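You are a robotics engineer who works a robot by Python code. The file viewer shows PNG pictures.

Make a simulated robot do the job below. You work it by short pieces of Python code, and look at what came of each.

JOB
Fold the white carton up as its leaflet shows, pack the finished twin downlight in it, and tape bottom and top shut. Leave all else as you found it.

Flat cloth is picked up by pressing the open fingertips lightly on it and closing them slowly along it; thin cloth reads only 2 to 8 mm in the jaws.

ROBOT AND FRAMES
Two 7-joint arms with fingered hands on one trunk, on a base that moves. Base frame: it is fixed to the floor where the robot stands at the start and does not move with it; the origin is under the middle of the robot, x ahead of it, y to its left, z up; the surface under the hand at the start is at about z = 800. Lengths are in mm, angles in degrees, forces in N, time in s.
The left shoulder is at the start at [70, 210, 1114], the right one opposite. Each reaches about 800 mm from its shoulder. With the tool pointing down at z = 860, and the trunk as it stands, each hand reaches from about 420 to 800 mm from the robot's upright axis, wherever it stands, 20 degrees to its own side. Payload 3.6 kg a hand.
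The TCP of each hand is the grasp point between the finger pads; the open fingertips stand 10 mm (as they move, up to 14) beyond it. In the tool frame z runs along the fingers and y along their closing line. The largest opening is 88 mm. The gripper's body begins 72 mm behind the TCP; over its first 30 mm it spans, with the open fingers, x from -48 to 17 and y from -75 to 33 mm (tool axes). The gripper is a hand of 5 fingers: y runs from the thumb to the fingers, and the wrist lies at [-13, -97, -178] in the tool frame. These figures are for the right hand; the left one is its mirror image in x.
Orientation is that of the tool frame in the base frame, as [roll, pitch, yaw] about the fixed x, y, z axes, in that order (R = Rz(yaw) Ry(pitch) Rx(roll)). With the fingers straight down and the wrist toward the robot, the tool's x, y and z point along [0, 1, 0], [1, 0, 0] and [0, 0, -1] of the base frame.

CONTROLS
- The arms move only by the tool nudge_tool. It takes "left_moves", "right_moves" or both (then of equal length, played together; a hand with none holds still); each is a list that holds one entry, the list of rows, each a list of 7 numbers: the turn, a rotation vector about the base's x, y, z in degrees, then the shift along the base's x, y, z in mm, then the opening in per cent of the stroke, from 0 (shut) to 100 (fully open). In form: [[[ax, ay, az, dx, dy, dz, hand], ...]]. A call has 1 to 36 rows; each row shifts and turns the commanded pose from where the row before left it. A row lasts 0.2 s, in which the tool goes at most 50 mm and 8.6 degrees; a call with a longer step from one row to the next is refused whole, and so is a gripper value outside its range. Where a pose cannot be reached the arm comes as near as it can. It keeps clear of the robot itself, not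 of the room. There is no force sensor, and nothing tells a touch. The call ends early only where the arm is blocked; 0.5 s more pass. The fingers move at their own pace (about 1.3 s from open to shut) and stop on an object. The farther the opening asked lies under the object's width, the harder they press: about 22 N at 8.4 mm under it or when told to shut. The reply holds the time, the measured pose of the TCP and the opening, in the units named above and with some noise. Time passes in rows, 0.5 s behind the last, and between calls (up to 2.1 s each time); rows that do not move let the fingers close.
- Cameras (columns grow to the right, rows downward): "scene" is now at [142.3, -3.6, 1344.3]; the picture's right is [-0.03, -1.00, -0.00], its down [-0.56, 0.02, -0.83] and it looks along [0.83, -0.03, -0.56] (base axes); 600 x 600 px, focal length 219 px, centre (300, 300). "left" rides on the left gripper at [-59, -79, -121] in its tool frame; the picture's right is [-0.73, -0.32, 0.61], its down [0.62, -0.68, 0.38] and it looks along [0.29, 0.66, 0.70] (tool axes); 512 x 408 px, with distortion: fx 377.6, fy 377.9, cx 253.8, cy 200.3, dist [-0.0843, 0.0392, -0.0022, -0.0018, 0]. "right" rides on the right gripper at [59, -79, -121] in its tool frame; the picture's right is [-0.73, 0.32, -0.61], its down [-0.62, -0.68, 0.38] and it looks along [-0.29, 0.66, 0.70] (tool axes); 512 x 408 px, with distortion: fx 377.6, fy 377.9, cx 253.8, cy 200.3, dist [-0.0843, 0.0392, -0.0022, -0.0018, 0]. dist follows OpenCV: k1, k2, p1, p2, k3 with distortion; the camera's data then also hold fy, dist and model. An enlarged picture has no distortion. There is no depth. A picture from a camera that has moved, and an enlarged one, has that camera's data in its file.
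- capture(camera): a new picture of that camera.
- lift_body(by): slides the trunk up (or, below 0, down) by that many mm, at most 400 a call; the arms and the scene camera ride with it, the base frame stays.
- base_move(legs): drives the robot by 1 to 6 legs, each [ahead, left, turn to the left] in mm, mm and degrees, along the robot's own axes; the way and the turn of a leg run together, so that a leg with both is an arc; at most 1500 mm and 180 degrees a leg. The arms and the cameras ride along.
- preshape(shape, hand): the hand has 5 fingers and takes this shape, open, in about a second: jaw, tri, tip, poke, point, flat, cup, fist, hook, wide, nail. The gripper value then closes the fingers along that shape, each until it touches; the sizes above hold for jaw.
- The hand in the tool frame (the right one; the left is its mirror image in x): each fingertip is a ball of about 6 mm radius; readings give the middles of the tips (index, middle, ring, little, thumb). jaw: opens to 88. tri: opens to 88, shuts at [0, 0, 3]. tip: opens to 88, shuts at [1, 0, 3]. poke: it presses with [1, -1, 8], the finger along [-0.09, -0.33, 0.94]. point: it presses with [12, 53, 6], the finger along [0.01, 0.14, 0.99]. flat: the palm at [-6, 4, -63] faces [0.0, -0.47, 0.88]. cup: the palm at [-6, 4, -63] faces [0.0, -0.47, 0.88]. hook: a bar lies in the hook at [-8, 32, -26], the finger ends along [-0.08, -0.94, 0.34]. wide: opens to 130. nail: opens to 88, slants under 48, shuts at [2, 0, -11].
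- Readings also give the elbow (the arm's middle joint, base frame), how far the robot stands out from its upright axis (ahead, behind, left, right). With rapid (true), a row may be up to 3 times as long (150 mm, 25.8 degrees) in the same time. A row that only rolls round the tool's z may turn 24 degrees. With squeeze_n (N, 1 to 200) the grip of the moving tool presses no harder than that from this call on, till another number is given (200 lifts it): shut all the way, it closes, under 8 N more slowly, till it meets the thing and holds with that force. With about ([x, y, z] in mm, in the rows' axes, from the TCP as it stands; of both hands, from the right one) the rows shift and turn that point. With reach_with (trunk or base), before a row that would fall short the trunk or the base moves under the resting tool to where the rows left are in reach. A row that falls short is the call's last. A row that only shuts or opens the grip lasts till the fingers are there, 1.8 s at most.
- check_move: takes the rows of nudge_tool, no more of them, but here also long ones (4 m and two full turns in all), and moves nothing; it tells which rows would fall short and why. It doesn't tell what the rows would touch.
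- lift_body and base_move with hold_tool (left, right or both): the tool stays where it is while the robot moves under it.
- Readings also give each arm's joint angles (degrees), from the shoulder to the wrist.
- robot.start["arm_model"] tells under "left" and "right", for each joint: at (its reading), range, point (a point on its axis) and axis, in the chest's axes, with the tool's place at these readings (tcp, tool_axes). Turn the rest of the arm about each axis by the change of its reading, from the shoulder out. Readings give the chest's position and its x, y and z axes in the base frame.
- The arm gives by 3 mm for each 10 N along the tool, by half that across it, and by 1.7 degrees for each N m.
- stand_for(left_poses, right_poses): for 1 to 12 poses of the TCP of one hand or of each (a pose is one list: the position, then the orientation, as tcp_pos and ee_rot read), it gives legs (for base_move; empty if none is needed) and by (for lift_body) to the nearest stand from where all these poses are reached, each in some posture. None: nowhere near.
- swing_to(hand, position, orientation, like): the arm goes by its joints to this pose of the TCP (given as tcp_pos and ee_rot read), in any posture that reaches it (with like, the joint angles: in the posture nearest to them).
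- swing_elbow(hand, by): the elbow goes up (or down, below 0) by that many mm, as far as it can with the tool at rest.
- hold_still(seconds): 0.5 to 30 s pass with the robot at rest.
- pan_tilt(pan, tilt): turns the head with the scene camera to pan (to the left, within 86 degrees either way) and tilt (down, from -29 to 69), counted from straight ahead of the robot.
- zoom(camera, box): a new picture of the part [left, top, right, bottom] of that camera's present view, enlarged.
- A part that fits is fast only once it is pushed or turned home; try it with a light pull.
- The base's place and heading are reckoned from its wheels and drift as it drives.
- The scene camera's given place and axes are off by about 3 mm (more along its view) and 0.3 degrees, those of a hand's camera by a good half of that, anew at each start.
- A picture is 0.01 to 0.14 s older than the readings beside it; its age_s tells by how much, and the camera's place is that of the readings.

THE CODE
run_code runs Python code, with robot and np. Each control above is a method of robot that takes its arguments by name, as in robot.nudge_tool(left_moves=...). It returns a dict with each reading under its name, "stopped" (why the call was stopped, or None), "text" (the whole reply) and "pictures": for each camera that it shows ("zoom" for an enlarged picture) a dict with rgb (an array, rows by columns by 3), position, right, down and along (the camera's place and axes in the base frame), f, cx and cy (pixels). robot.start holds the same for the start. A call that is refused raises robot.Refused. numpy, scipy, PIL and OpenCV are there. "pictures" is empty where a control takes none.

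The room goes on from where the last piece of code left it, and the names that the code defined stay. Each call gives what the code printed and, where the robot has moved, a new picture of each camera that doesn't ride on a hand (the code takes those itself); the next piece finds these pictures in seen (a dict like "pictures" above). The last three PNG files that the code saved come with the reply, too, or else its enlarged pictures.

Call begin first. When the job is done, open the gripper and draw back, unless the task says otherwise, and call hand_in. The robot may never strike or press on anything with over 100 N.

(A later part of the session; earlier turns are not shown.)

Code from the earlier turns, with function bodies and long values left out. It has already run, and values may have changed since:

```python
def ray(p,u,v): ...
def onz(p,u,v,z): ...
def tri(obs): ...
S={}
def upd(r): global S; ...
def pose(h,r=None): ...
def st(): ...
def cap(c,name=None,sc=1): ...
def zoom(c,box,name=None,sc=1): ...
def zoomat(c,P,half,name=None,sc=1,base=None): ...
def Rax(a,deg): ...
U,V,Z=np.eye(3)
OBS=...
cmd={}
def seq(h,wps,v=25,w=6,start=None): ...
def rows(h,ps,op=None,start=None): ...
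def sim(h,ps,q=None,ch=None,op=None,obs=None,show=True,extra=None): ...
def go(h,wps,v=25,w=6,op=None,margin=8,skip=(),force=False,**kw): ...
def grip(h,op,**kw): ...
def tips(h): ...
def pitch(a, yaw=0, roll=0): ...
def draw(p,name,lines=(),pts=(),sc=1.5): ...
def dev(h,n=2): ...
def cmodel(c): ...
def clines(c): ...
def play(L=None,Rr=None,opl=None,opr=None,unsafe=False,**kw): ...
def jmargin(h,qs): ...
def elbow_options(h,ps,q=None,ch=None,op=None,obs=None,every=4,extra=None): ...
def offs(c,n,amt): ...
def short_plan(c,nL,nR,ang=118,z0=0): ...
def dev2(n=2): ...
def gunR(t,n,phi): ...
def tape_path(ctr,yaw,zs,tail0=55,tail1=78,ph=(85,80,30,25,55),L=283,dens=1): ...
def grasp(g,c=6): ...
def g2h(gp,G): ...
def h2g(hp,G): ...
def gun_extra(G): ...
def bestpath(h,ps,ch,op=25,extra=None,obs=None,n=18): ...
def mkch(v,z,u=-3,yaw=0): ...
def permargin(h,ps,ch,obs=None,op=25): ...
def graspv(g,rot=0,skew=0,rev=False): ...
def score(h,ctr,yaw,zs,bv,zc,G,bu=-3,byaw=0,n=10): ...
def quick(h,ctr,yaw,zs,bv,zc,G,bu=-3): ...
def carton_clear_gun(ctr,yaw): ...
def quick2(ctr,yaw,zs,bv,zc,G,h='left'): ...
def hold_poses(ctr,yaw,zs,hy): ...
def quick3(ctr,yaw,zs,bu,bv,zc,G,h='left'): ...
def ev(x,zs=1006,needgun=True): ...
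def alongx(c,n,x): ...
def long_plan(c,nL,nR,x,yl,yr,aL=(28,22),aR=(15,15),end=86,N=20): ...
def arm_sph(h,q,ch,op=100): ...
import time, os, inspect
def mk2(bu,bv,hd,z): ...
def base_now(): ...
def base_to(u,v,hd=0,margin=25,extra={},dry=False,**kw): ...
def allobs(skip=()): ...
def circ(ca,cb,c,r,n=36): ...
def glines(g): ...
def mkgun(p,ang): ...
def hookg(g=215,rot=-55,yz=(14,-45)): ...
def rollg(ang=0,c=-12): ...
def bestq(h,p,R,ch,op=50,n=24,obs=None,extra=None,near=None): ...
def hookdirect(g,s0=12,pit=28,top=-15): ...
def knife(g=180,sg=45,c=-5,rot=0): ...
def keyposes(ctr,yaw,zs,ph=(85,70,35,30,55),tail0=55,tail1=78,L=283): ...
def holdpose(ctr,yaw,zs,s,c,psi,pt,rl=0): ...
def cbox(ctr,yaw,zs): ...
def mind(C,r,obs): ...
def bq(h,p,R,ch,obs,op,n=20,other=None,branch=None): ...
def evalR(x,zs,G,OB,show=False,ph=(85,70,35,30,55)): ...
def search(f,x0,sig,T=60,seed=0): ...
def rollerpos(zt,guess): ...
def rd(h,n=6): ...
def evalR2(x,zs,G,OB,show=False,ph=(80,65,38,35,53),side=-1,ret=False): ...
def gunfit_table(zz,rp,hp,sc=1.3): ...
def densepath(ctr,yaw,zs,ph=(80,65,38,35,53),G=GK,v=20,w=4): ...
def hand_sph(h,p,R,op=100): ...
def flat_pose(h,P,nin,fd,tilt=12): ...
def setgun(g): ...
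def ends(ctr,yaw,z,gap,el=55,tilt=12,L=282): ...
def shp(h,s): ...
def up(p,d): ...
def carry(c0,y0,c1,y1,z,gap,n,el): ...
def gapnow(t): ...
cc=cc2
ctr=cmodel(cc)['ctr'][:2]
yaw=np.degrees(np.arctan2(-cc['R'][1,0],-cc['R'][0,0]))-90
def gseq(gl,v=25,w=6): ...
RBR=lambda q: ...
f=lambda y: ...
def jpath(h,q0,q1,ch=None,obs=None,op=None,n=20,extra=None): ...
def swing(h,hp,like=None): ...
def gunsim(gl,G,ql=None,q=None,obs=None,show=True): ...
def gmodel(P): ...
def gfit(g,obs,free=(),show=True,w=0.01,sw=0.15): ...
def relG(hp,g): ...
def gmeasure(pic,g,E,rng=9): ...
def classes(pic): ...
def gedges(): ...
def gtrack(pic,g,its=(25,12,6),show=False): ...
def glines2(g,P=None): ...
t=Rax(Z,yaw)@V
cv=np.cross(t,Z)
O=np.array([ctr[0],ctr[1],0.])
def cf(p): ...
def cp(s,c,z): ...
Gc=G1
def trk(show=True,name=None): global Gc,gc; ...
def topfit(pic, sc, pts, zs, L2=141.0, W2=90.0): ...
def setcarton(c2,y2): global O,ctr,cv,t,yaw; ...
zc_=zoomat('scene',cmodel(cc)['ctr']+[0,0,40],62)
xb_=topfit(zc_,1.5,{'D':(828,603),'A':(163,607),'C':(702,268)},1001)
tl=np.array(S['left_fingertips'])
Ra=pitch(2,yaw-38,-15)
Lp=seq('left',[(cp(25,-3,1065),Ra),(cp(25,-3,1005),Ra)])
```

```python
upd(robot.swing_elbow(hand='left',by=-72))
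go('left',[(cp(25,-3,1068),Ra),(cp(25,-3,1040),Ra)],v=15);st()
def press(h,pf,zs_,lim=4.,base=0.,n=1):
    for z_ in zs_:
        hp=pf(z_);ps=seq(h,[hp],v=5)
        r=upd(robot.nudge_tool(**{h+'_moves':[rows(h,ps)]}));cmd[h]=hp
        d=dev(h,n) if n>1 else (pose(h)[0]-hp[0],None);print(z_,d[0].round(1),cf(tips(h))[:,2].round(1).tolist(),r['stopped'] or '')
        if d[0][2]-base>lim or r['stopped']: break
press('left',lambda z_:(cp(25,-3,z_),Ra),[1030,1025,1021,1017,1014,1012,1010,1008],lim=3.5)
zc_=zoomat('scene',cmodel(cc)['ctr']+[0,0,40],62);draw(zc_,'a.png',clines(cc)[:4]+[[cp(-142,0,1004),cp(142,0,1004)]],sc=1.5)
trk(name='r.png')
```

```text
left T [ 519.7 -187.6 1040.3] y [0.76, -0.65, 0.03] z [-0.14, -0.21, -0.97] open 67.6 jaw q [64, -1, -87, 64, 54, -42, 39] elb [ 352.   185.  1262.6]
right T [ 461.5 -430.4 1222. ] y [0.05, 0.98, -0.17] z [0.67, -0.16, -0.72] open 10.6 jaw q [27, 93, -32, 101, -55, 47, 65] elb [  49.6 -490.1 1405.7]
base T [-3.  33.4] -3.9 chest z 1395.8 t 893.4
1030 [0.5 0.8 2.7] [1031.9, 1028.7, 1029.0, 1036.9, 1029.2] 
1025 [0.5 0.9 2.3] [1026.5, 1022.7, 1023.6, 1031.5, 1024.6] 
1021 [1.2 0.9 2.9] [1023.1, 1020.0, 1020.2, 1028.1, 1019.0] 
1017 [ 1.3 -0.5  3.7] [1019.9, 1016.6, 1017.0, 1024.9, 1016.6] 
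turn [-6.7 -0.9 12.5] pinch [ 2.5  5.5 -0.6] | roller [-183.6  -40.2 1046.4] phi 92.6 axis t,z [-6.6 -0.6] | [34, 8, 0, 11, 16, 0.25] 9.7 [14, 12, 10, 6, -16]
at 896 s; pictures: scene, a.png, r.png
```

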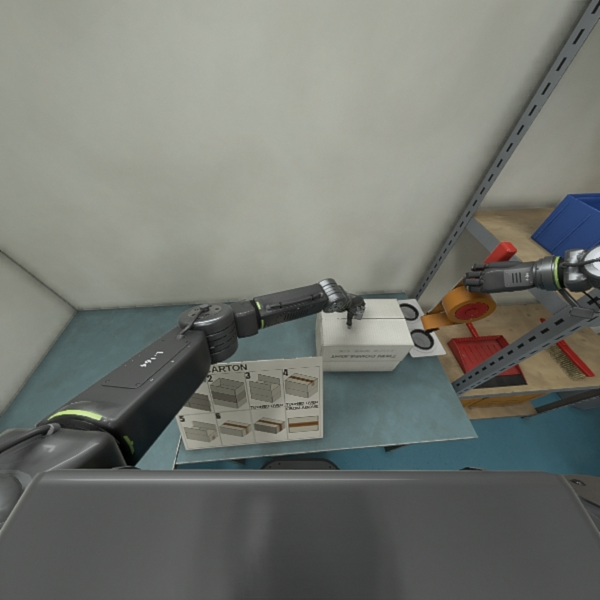

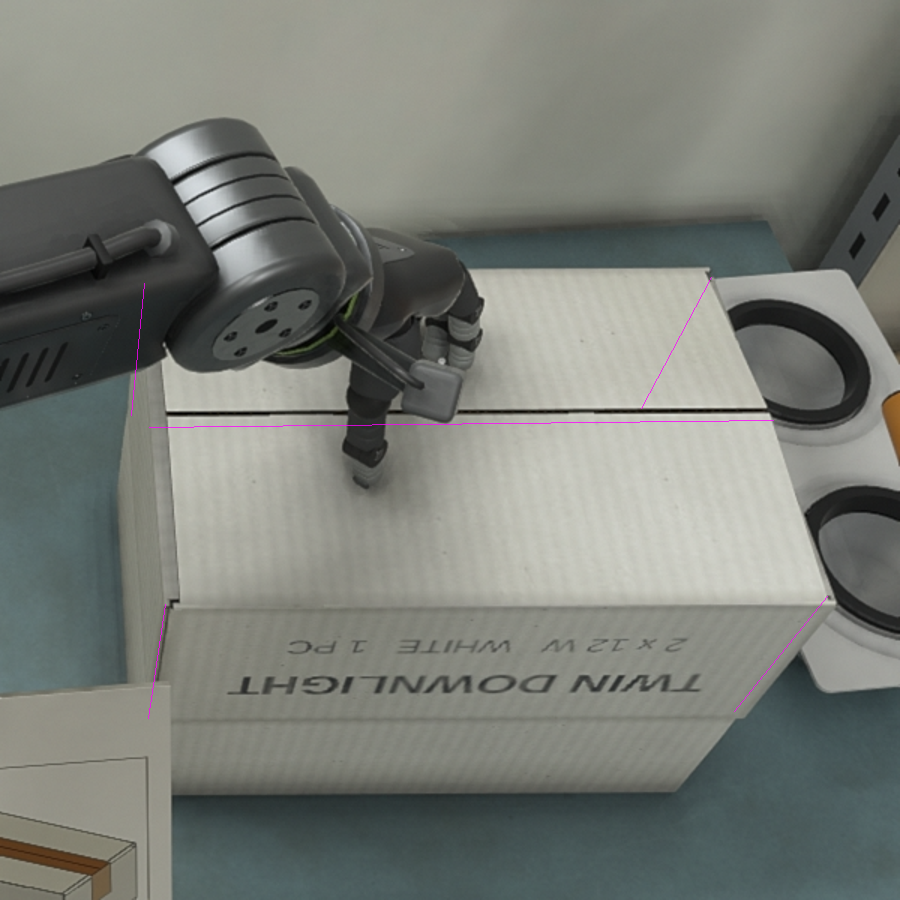

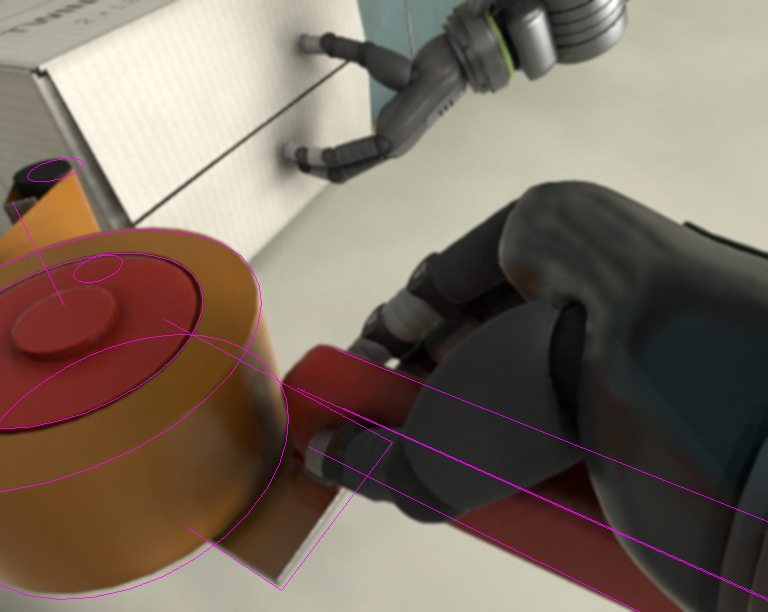

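```python
press('left',lambda z_:(cp(25,-3,z_),Ra),[1014,1012,1010,1008,1006],lim=6.3)
print(dev('left',2))
def gp(s,z_,phi,c=0): return cp(s,c,z_),gunR(t,Z,phi)
def Grot(G,d):
    piv=np.array([179,33,0.]);R=Rax(Z,d);return relG(G,(piv-R@piv,R))
def gmove(gl,G,v=10,w=3,lim=12,obs=None):
    ps=seq('right',[g2h(g,G) for g in gl],v,w)
    ps_,qs,bad,best,m=gunsim([h2g(p,G) for p in ps],G,obs=obs or OBS,show=False)
    low={k:b for k,b in best.items() if b[0]<lim}
    if bad or low or m[0]<lim: raise RuntimeError(f'{bad[:2]} {low} {m}')
    ok=play(None,ps);print(' q',np.round(S['right_joint angles']).astype(int).tolist(),'to left',m,{k:b for k,b in best.items() if b[0]<45});return ok
trk()
Gm=Gc
gmove([gp(-180,1030,93,-10),gp(-172,946,93)],Gm,v=15);trk()
gmove([gp(-162,945,93)],Gc,v=5);trk(name='r.png')
z=zoomat('scene',cp(-160,0,1040),45);draw(z,'a.png',glines2(gc)+[[cp(-142,0,1004),cp(142,0,1004)]],sc=1.3)
```

```text
1014 [ 0.8 -0.6  4. ] [1017.3, 1013.9, 1014.4, 1022.2, 1015.1] 
1012 [1.3 1.2 4.9] [1016.3, 1012.8, 1013.3, 1021.2, 1012.8] 
1010 [ 1.2 -0.1  5. ] [1014.9, 1011.0, 1011.5, 1019.4, 1011.1] 
1008 [ 1.3 -0.1  6.6] [1015.0, 1010.1, 1011.1, 1019.0, 1010.7] 
(array([ 1.3, -0.1,  6.6]), array([ 0.4, -0.5,  0.4]))
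turn [-6.1 -1.5 12.5] pinch [ 2.   5.9 -0.6] | roller [-183.5  -43.  1046.4] phi 92.7 axis t,z [-6.  -1.3] | [34, 8, 0, 11, 16, 0.2] 10.6 [13, 11, 8, 7, -17]
 q [28, 72, -33, 84, -65, 53, 54] to left (157, 'gun', 'i', 4) {'shelf': (16, 'wrist', 2), 'dl': (42, 'held', 8)}
turn [-3.9 -2.2 11.2] pinch [2.1 5.3 3.8] | roller [-174.1   -0.6  944.3] phi 91.6 axis t,z [ 2.  -0.9] | [34, 8, 0, 11, 16, 0.16] 10.5 [13, 12, 9, 7, -16]
 q [25, 74, -33, 88, -64, 48, 55] to left (156, 'gun', 'i', 2) {'shelf': (27, 'wrist', 0), 'dl': (41, 'held', 0)}
turn [-4.2 -2.5 10.8] pinch [ 0.9  4.6 -0.3] | roller [-162.5   -4.1  943.7] phi 92.7 axis t,z [-0.2 -0.4] | [34, 8, 0, 11, 16, 0.26] 10.5 [13, 12, 9, 7, -16]
at 904 s; pictures: scene, r.png, a.png
```

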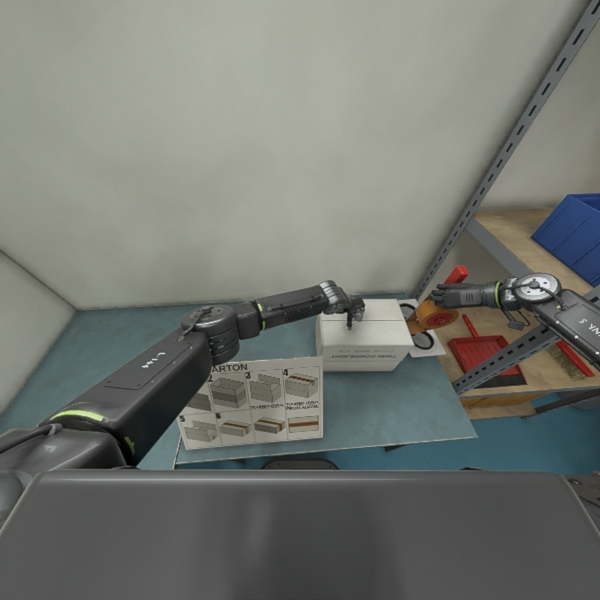

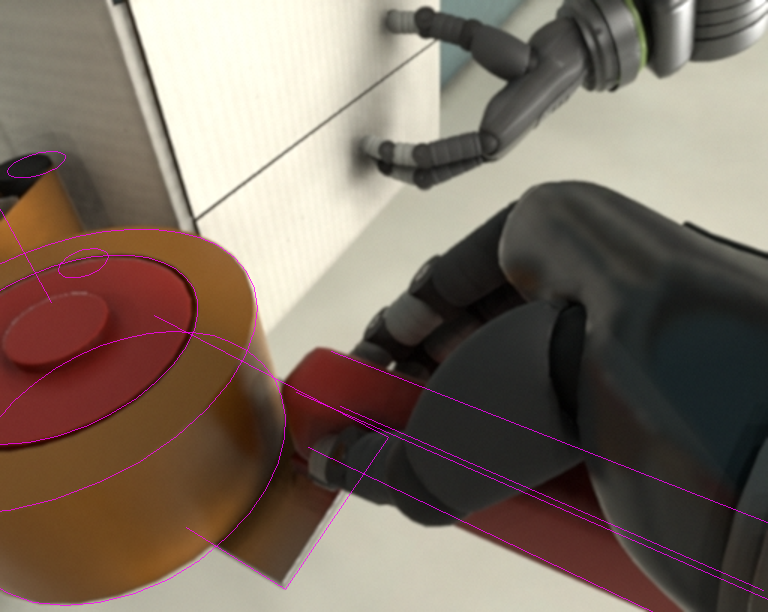

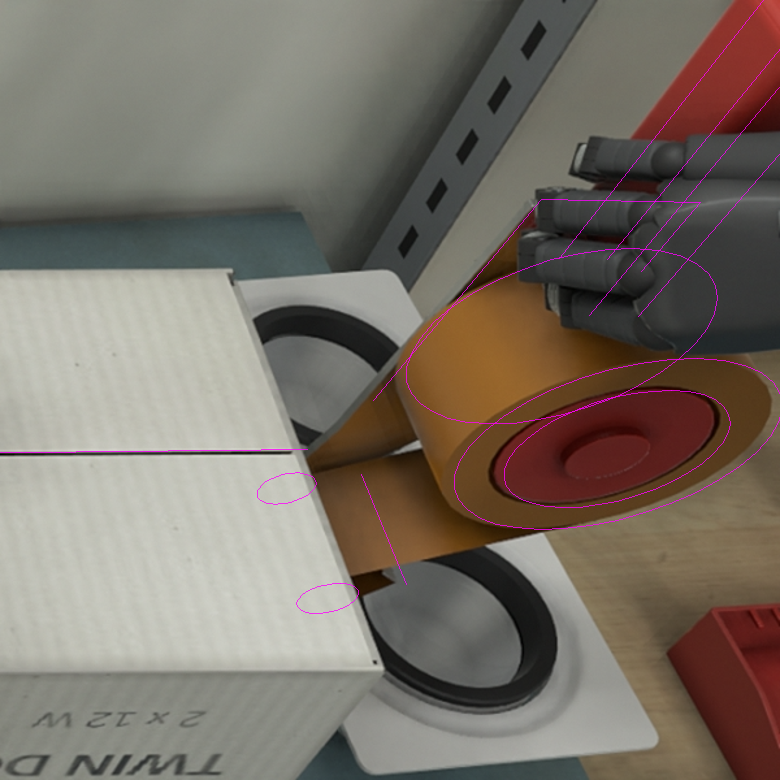

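```python
def hstep(ds=0,dz=0,dc=0,v=4,dphi=0,about=None):
    p,R=cmd['right'];d=ds*t+dz*Z+dc*cv
    if dphi:
        Q=Rax(cv,dphi);a_=about;p=a_+Q@(p-a_);R=Q@R
    ps=seq('right',[(p+d,R)],v,2);return play(None,ps)
d0=dev('right',3);print(d0)
hstep(6,0,3)
for k in range(9):
    tr=trk()
    if tr[2]<-0.5: break
    hstep(5)
d=dev('right',3);print('dev',cf(d[0]-d0[0]+O).round(1),(d[1]-d0[1])@cv)
trk(name='r.png')
z=zoomat('scene',cp(-160,0,1040),45);draw(z,'a.png',glines2(gc)+[[cp(-142,0,1004),cp(142,0,1004)]],sc=1.3)
```

```text
(array([0.9, 0.4, 0.3]), array([0.1, 0.2, 0.1]))
turn [-3.6 -3.3 10.1] pinch [2.1 3.9 2. ] | roller [-157.9   -2.7  943.3] phi 91.8 axis t,z [ 0.3 -1.2] | [34, 8, 0, 11, 16, 0.22] 10.7 [13, 12, 10, 6, -17]
turn [-3.8 -3.4  9.9] pinch [0.9 4.8 1.1] | roller [-154.3   -3.9  943. ] phi 91.6 axis t,z [ 0.1 -1.3] | [34, 8, 0, 11, 16, 0.21] 10.6 [13, 12, 9, 6, -17]
turn [-4.4 -2.9  8.4] pinch [2.6 4.6 0.3] | roller [-154.8   -1.7  943.5] phi 90.1 axis t,z [-0.5 -0.6] | [34, 8, 0, 11, 16, 0.29] 10.6 [13, 12, 9, 8, -17]
turn [-5.  -2.4  7.1] pinch [3.7 5.1 1.1] | roller [-154.3    1.8  942.9] phi 88.5 axis t,z [-1.2  0. ] | [34, 8, 0, 10, 16, 0.35] 10.8 [12, 12, 9, 8, -18]
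turn [-4.8 -3.7  5.7] pinch [0.3 4.7 0.2] | roller [-154.1   -3.7  938.9] phi 87.2 axis t,z [-1.1 -1.3] | [34, 8, 0, 11, 16, 0.24] 10.4 [13, 12, 9, 8, -17]
turn [-3.8 -4.1  4.5] pinch [-1.9  4.8  0.1] | roller [-154.2   -5.   937. ] phi 85.8 axis t,z [-0.3 -1.7] | [34, 8, 0, 11, 16, 0.25] 9.7 [12, 12, 9, 9, -16]
turn [-3.3 -4.   3.1] pinch [-1.7  3.6  1.6] | roller [-151.8   -4.8  936.4] phi 84.6 axis t,z [ 0.2 -1.7] | [33, 8, 0, 11, 16, 0.22] 9.6 [12, 12, 11, 10, -16]
turn [-3.4 -3.8  1.6] pinch [0.1 5.2 0.8] | roller [-152.4   -3.6  937.9] phi 83.1 axis t,z [ 0.1 -1.4] | [33, 8, 0, 11, 16, 0.22] 9.6 [12, 12, 11, 10, -17]
turn [-3.1 -3.8  0. ] pinch [-0.6  3.5  1.3] | roller [-151.5   -3.   937.1] phi 81.4 axis t,z [ 0.3 -1.4] | [33, 8, 0, 11, 15, 0.21] 9.5 [11, 12, 11, 11, -17]
dev [ 1.  -2.2 -1.8] -0.5912053574118334
turn [-3.4 -3.7 -1.1] pinch [-1.   5.1  1.9] | roller [-150.7   -3.8  935.6] phi 80.0 axis t,z [ 0.2 -1.2] | [32, 8, 0, 11, 14, 0.28] 10.6 [11, 12, 12, 12, -18]
at 916 s; pictures: scene, r.png, a.png
```

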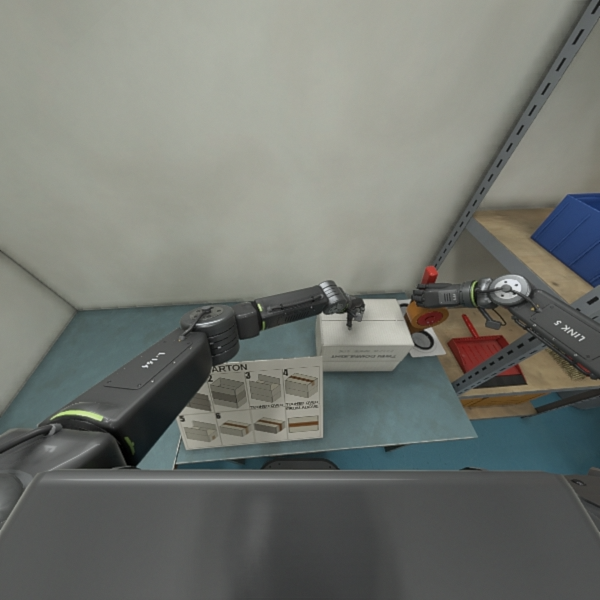

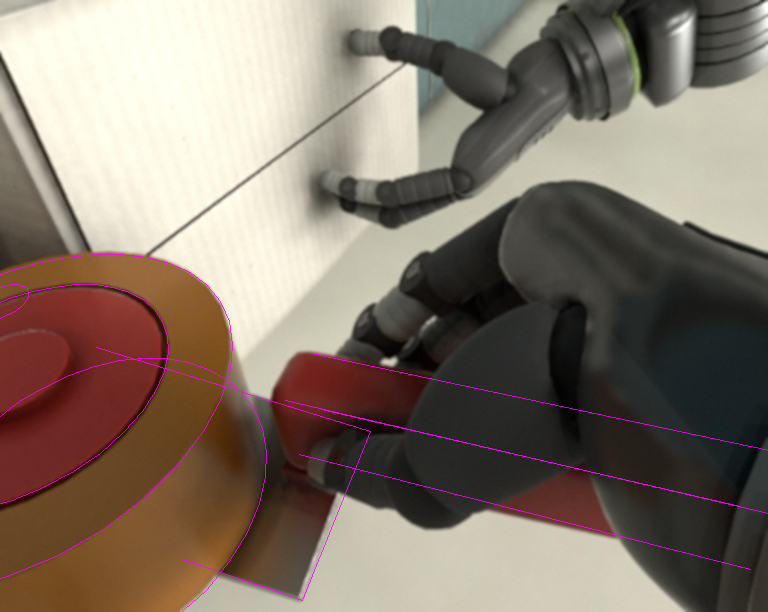

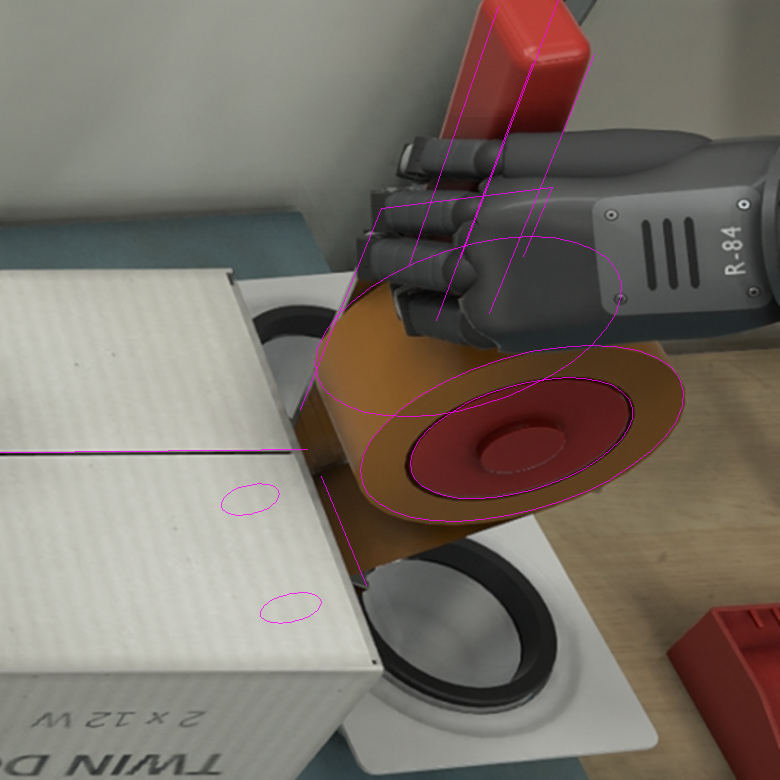

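```python
def load(n=2):
    d=dev('right',n);return 'dp',cf(d[0]-d0[0]+O).round(1).tolist(),'M %.2f'%((d[1]-d0[1])@cv/1.7)
hstep(3,0,0,dphi=2,about=gc[0]);trk();print(load())
hstep(3,0,0,dphi=2,about=gc[0]);trk();print(load())
for k in range(4):
    hstep(0,6 if k<2 else 10,0.5,v=3);trk();print(load())
trk(name='r.png')
z=zoomat('scene',cp(-160,0,1040),45);draw(z,'a.png',glines2(gc)+[[cp(-142,0,1004),cp(142,0,1004)]],sc=1.3)
```

```text
turn [-3.3 -3.4 -1.7] pinch [-2.   5.2  1.4] | roller [-152.5   -3.   934.7] phi 81.3 axis t,z [ 0.2 -1.1] | [32, 8, 0, 11, 14, 0.23] 10.5 [11, 12, 11, 12, -18]
('dp', [-1.2, -1.2, -1.4], 'M -0.43')
turn [-3.6 -3.8 -2.3] pinch [-1.5  6.4 -0.4] | roller [-151.9   -4.   936.4] phi 82.7 axis t,z [-0.1 -0.9] | [32, 8, 0, 11, 14, 0.2] 11.1 [10, 12, 11, 12, -18]
('dp', [-0.5, -0.9, -0.3], 'M -0.44')
turn [-4.7 -2.8 -2.6] pinch [-1.2  6.6 -1.8] | roller [-153.7   -0.5  941.4] phi 82.5 axis t,z [-1.2  0.2] | [32, 8, 0, 10, 14, 0.37] 11.1 [11, 12, 11, 12, -18]
('dp', [-1.2, -0.1, -1.2], 'M -0.43')
 off right [-0.7 -1.  -2.2] [-0.8 -0.2 -0.1]
turn [-4.8 -2.5 -2.4] pinch [0.3 7.6 0.5] | roller [-154.4    1.7  947.9] phi 82.5 axis t,z [-1.3  0.4] | [32, 8, 0, 11, 15, 0.35] 10.6 [10, 10, 11, 12, -18]
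('dp', [-1.4, -1.6, -2.3], 'M -0.52')
turn [-5.5 -2.1 -2.7] pinch [-0.3  8.  -1.1] | roller [-155.3    1.2  958.3] phi 82.3 axis t,z [-1.8  0.8] | [31, 8, 0, 11, 15, 0.44] 10.0 [10, 10, 11, 10, -19]
('dp', [-0.8, -2.5, -1.4], 'M -0.53')
turn [-4.9 -2.2 -2.3] pinch [-1.   5.   0.8] | roller [-151.5    4.4  967.1] phi 82.8 axis t,z [-1.2  0.6] | [32, 8, 0, 11, 15, 0.35] 9.9 [10, 11, 11, 10, -19]
('dp', [-1.9, -0.7, -1.7], 'M -0.45')
turn [-4.9 -2.3 -2.3] pinch [-1.1  4.9  0.9] | roller [-151.4    4.5  967.3] phi 82.8 axis t,z [-1.2  0.6] | [32, 8, 0, 11, 15, 0.31] 9.9 [10, 11, 11, 10, -19]
at 928 s; pictures: scene, r.png, a.png
```

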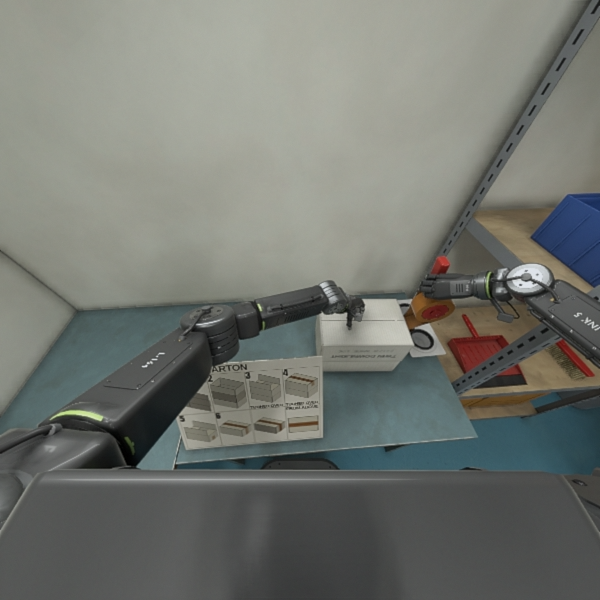

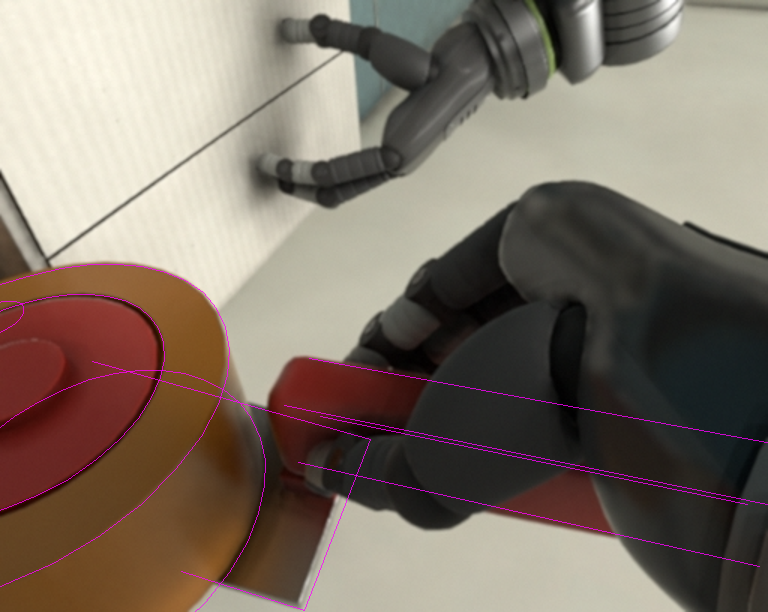

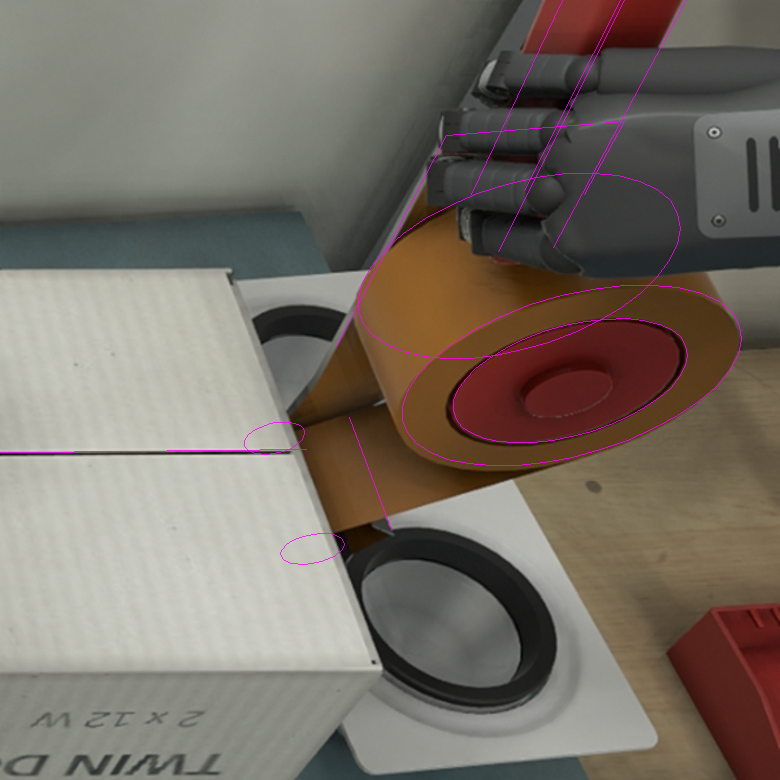

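```python
zq=zoomat('scene',cp(-165,-20,965),16,'b.png',1.2)
for dz in(10,10,10,5):
    hstep(0,dz,0,v=4);trk()
print(load())
trk(name='r.png')
z=zoomat('scene',cp(-150,0,1020),30);draw(z,'a.png',glines2(gc)+[[cp(-142,0,1004),cp(142,0,1004)]],sc=1.3)
```

```text
turn [-4.6 -2.4 -2.2] pinch [-1.4  5.4  2.2] | roller [-151.4    5.   977.8] phi 82.8 axis t,z [-1.   0.5] | [32, 8, 0, 11, 15, 0.29] 10.3 [10, 11, 11, 11, -19]
 off right [ 1.2 -1.5 -2.5] [-0.8 -0.3  0.3]
turn [-4.9 -2.5 -2.3] pinch [ 0.4  5.2 -1. ] | roller [-152.     3.7  987.5] phi 82.7 axis t,z [-1.   0.6] | [32, 8, 0, 11, 15, 0.31] 10.3 [10, 11, 11, 11, -19]
turn [-4.9 -2.2 -2.5] pinch [ 0.6  7.1 -0.6] | roller [-154.     2.4  998.5] phi 82.6 axis t,z [-1.3  0.7] | [32, 8, 0, 11, 14, 0.38] 10.4 [10, 12, 11, 11, -19]
 off right [ 0.7 -1.1 -2.5] [-0.6 -0.1  0.1]
turn [-5.  -2.3 -2.4] pinch [ 1.4  7.2 -0.7] | roller [-153.4    3.7 1003.7] phi 82.8 axis t,z [-1.2  0.7] | [32, 8, 0, 11, 15, 0.39] 10.4 [10, 12, 11, 11, -19]
('dp', [-1.5, -0.1, -2.6], 'M -0.40')
turn [-5.  -2.2 -2.3] pinch [ 1.6  7.5 -1.1] | roller [-153.5    3.7 1004.1] phi 82.8 axis t,z [-1.2  0.8] | [32, 8, 0, 11, 15, 0.35] 10.4 [10, 12, 11, 11, -19]
at 933 s; pictures: scene, b.png, r.png, a.png
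```

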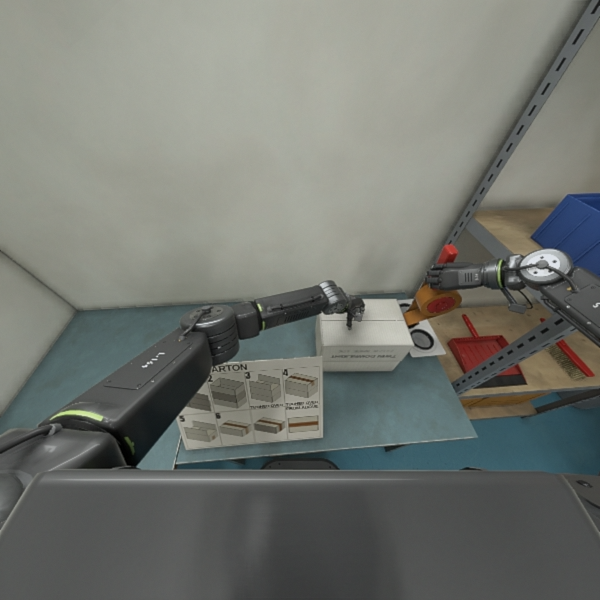

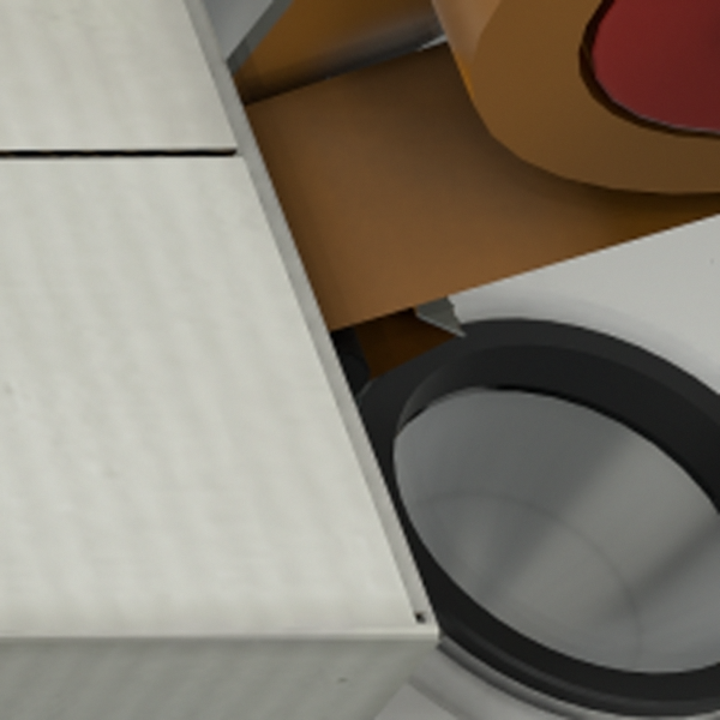

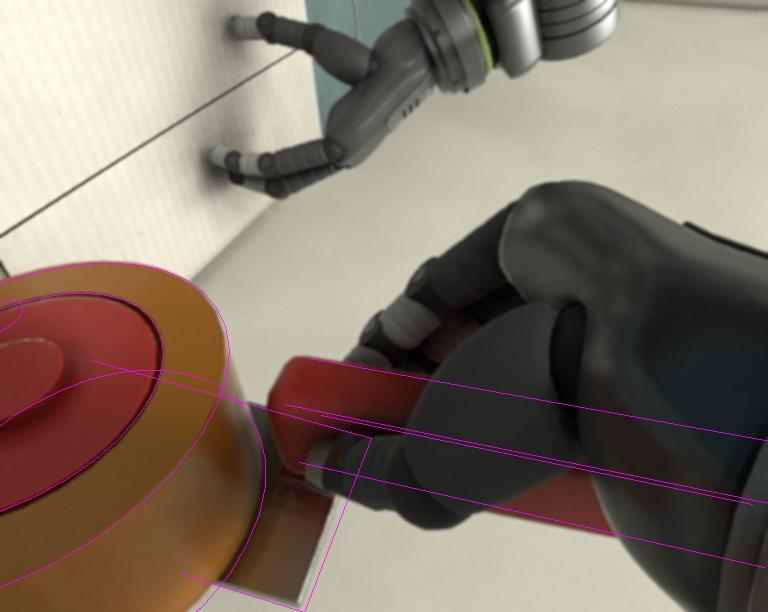

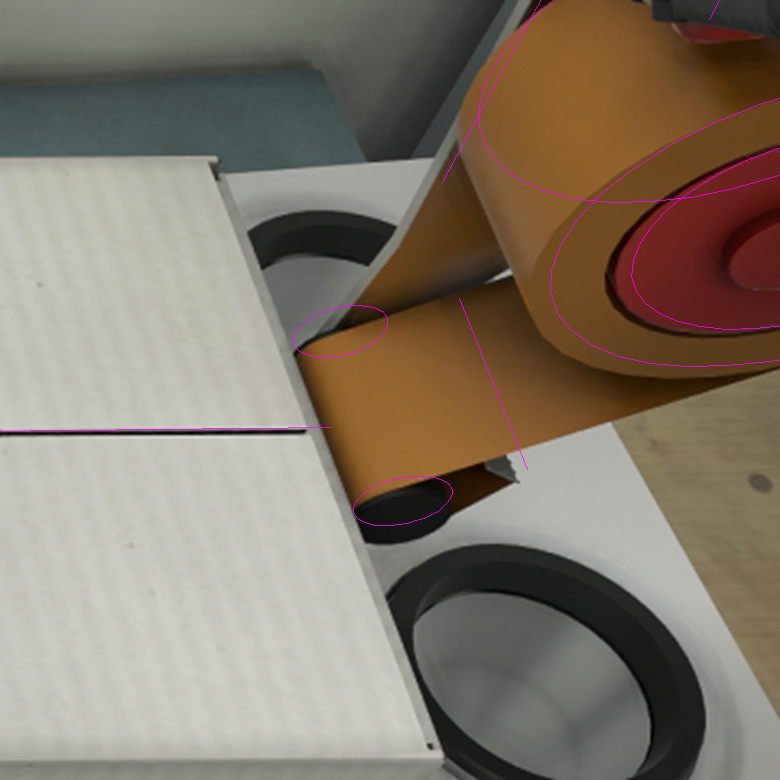

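```python
for dz in(4,4,3,3,2):
    hstep(0,dz,0,v=2);tr=trk()
    if tr[2]>3: break
print(load())
z=zoomat('scene',cp(-140,0,1020),30);draw(z,'a.png',glines2(gc)+[[cp(-142,0,1004),cp(142,0,1004)]],sc=1.3)
```

```text
turn [-4.5 -2.2 -2.3] pinch [-0.5  5.7 -1.1] | roller [-152.8    2.4 1007. ] phi 82.9 axis t,z [-0.9  0.6] | [32, 8, 0, 11, 14, 0.33] 10.4 [10, 12, 12, 11, -19]
turn [-4.6 -2.5 -1.8] pinch [ 0.2  6.5 -1. ] | roller [-149.8    2.1 1012.7] phi 83.5 axis t,z [-0.9  0.3] | [32, 8, 0, 11, 15, 0.32] 10.5 [10, 12, 12, 11, -18]
turn [-5.1 -2.4 -0.9] pinch [0.3 6.5 0.8] | roller [-145.7    2.3 1015.7] phi 84.7 axis t,z [-1.3  0.5] | [32, 8, 0, 11, 16, 0.37] 10.5 [10, 12, 12, 11, -18]
turn [-4.4 -2.8 -0.2] pinch [-1.5  5.8  1.6] | roller [-141.5    1.9 1017. ] phi 85.4 axis t,z [-0.8  0.1] | [32, 8, 0, 11, 15, 0.28] 10.3 [11, 12, 12, 10, -18]
turn [-8.  -1.5  8.8] pinch [-1.9  2.3  0.7] | roller [-110.1    7.9 1024.8] phi 94.7 axis t,z [-4.1  0.9] | [34, 8, 0, 11, 16, 0.31] 10.2 [14, 12, 12, 7, -16]
('dp', [-0.1, -0.7, -0.2], 'M 0.18')
at 938 s; pictures: scene, a.png
```

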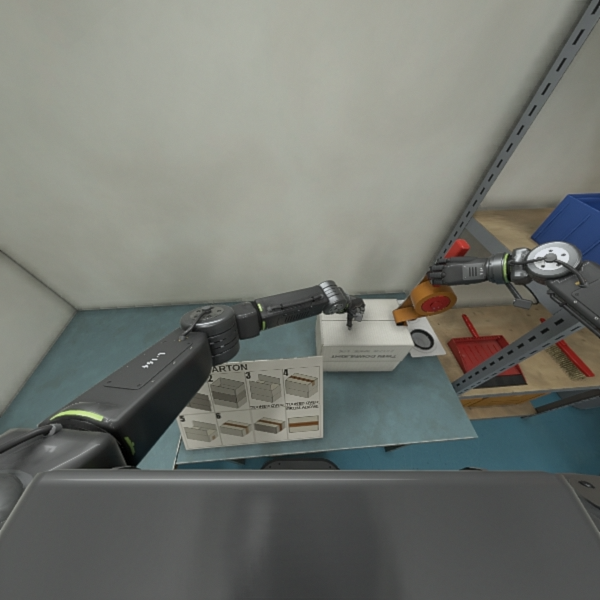

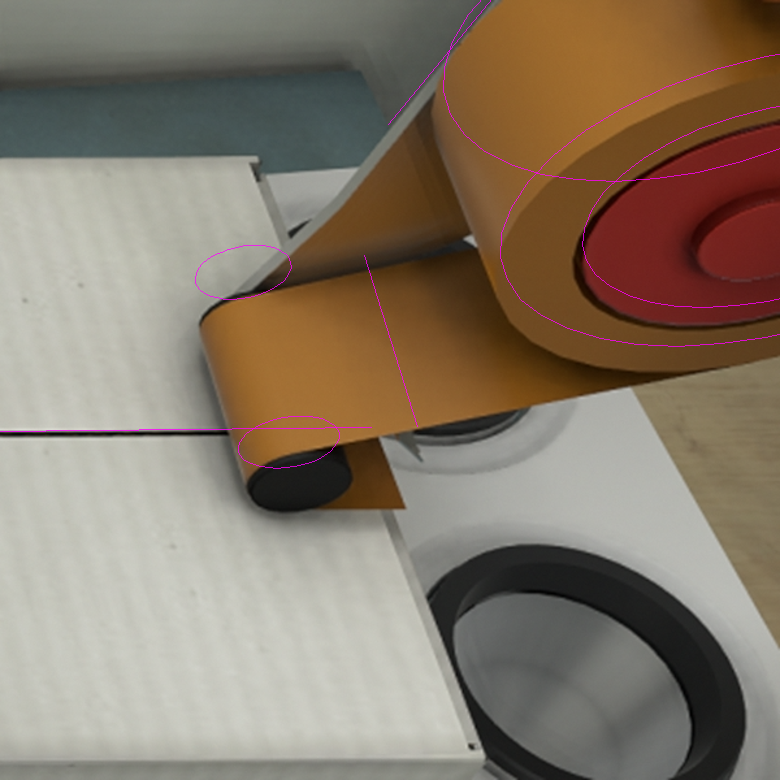

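```python
trk(name='r.png')
p_=cap('right');draw(p_,'b.png',[[cp(-142,-24,1001),cp(-142,-24,935),cp(-142,24,935),cp(-142,24,1001)]],sc=1.8)
zq=zoomat('scene',cp(-135,-15,1008),10,'a.png',1.4)
print([cf(onz(zq,u/1.4,v/1.4,1005)).round(1) for u,v in[(420,420)]])
pL=cap('left','l.png',1.5)
```

```text
turn [-6.1 -2.9  8.7] pinch [-4.1  3.  -0.5] | roller [-110.2    1.  1022.7] phi 94.9 axis t,z [-2.2 -0.6] | [34, 8, 0, 11, 16, 0.26] 9.3 [13, 12, 10, 6, -16]
[array([-135.5,  -12.9, 1005. ])]
at 938 s; pictures: b.png, a.png, l.png
```

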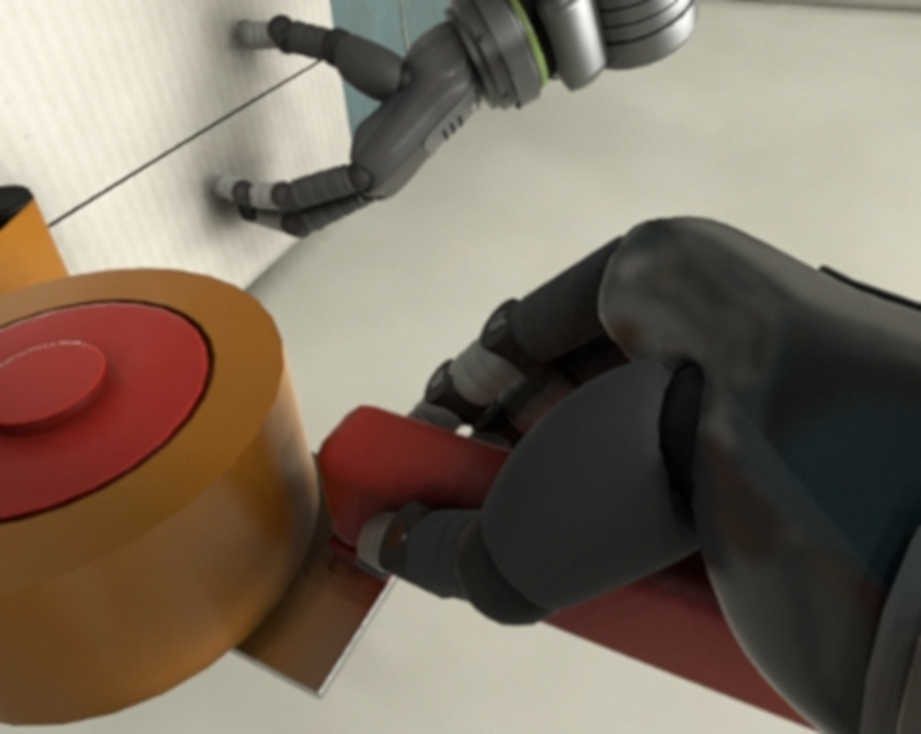

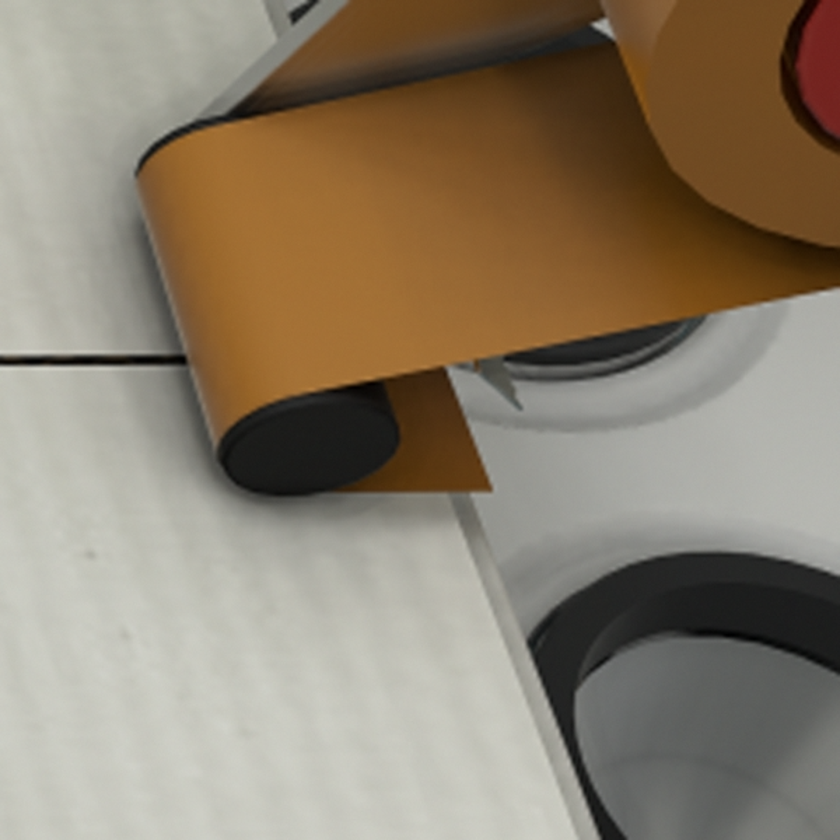

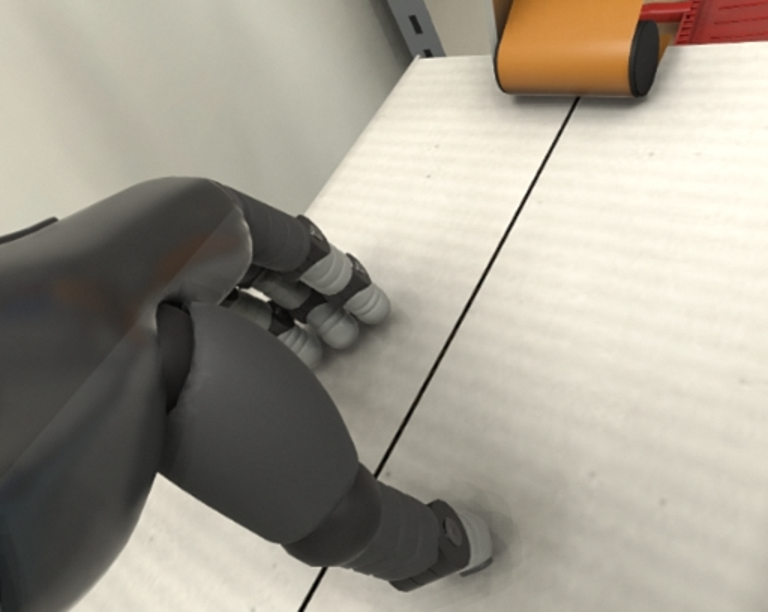

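```python
zl=zoom('left',[310,0,490,110],'l.png',2);print(zl['rgb'].shape)
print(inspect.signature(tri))
```

```text
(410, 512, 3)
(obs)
at 938 s; pictures: l.png
```

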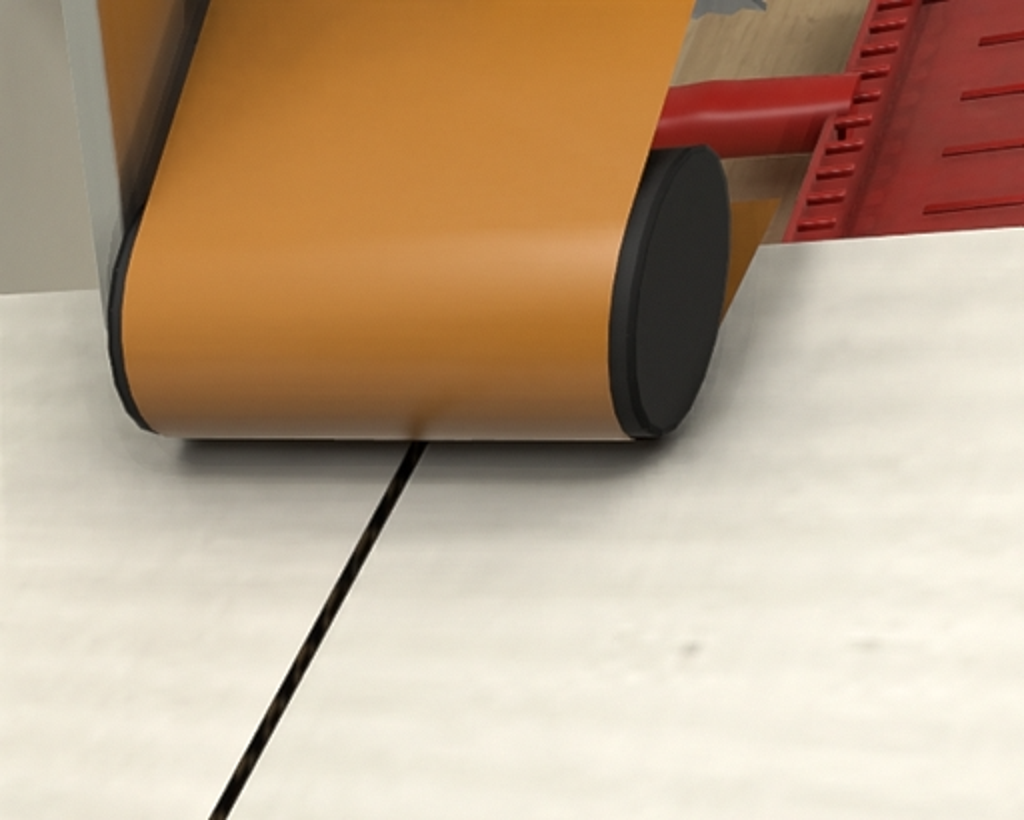

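```python
def T2(*o):
    A=np.zeros((3,3));b=np.zeros(3)
    for p,u,v in o:
        a,e=ray(p,u,v);M=np.eye(3)-np.outer(e,e);A+=M;b+=M@a
    x=np.linalg.solve(A,b);return x,[round(float(np.linalg.norm(np.cross(x-ray(p,u,v)[0],ray(p,u,v)[1]))),1) for p,u,v in o]
for nm,a,b in(('tape end',(492,490),(781,198)),('roller end',(311,444),(682,288)),('speck',(91,553),(688,650)),('blade',(521,408),(766,8))):
    x,e=T2((zq,a[0]/1.4,a[1]/1.4),(zl,b[0]/2,b[1]/2));print(nm,cf(x).round(1),e)
print('seam',cf(onz(zl,418/2,445/2,1005)).round(1),cf(onz(zl,218/2,815/2,1005)).round(1),'edge',cf(onz(zl,900/2,235/2,1005)).round(1),cf(onz(zq,452/1.4,495/1.4,1005)).round(1),cf(onz(zq,470/1.4,495/1.4,1001)).round(1))
```

```text
tape end [-139.6  -26.4 1011. ] [2.2, 2.2]
roller end [-108.3  -27.7 1025. ] [1.9, 1.9]
speck [ -80.1  -35.9 1010.4] [2.2, 2.2]
blade [-134.9  -27.2 1033. ] [2.1, 2.1]
seam [-114.5    2.6 1005. ] [ -63.5    2.6 1005. ] edge [-143.6  -33.9 1005. ] [-136.   -25.8 1005. ] [-140.9  -23.3 1001. ]
at 938 s; pictures: none, as the robot has not moved
```

```python
def look(name='l.png'):
    zl=zoomat('left',gc[0],110);draw(zl,name,glines2(gc),sc=1.6);return zl
gmove([(gc[0]+[0,0,1],gunR(t,Z,75))],Gc,v=15,w=3);trk()
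for k in range(8):
    hstep(2,-3,0,v=3);tr=trk()
    if tr[2]<1.5: break
print(load())
z=zoomat('scene',cp(-110,0,1020),30);draw(z,'a.png',glines2(gc)+[[cp(-142,0,1004),cp(142,0,1004)]],sc=1.3)
look();st()
```

```text
q [46, 68, -41, 111, -100, 62, 95] to left (89, 'gun', 'i', 3) {}
turn [-5.6 -0.8  9.2] pinch [-2.9  3.9  1.6] | roller [-108.4    7.  1025. ] phi 75.6 axis t,z [1.2 1.6] | [34, 8, 0, 11, 16, 0.25] 9.7 [13, 12, 10, 8, -16]
turn [-5.2 -1.4  8.5] pinch [-3.2  1.6  0.6] | roller [-107.5    6.4 1020.9] phi 74.8 axis t,z [1.5 1.1] | [34, 8, 0, 11, 16, 0.22] 9.6 [13, 12, 10, 8, -16]
turn [-5.  -1.5  8.7] pinch [-3.5  2.3  0.8] | roller [-105.2    7.  1018.9] phi 75.1 axis t,z [1.6 1.2] | [34, 8, 0, 11, 16, 0.23] 9.6 [13, 12, 10, 8, -16]
turn [-3.9 -1.7  7.6] pinch [-2.1  2.7  0.9] | roller [-105.7    4.7 1018. ] phi 73.8 axis t,z [2.5 0.7] | [34, 8, 0, 11, 16, 0.2] 9.7 [13, 12, 11, 8, -16]
 off right [1.4 1.6 3.2] [-0.1 -0.3 -0. ]
turn [-2.4 -1.8  6.1] pinch [-2.8  4.9  0.5] | roller [-110.6    5.4 1017.7] phi 72.2 axis t,z [3.8 0.2] | [34, 8, 0, 11, 16, 0.19] 10.3 [12, 12, 11, 9, -17]
 off right [-0.5  1.1  3.5] [-0.3 -0.4  0.3]
turn [-2.  -1.4  2.2] pinch [-1.2  0.5  2. ] | roller [-116.5    6.9 1016.8] phi 68.3 axis t,z [4.6 0.5] | [34, 8, 0, 11, 15, 0.18] 9.8 [12, 13, 12, 10, -17]
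 off right [0.6 1.8 4.4] [-0.3 -0.4  0.3]
turn [-2.2 -1.6  0.7] pinch [-0.4  3.   1.1] | roller [-120.7    7.6 1017.5] phi 66.7 axis t,z [4.3 0.5] | [34, 8, 0, 11, 15, 0.24] 9.9 [12, 13, 12, 12, -17]
('dp', [1.5, -0.3, 3.7], 'M -0.30')
left T [ 518.6 -186.5 1015.1] y [0.76, -0.65, 0.04] z [-0.13, -0.21, -0.97] open 63.8 jaw q [61, -3, -87, 58, 54, -38, 36] elb [ 343.   172.5 1246.4]
right T [ 514.2 -291.5 1195.2] y [-0.05, 0.91, -0.41] z [0.71, -0.25, -0.65] open 10.2 jaw q [44, 67, -42, 113, -104, 61, 97] elb [ 146.  -465.3 1314. ]
base T [-3.  33.4] -3.9 chest z 1396.2 t 946.5
at 946 s; pictures: scene, a.png, l.png
```

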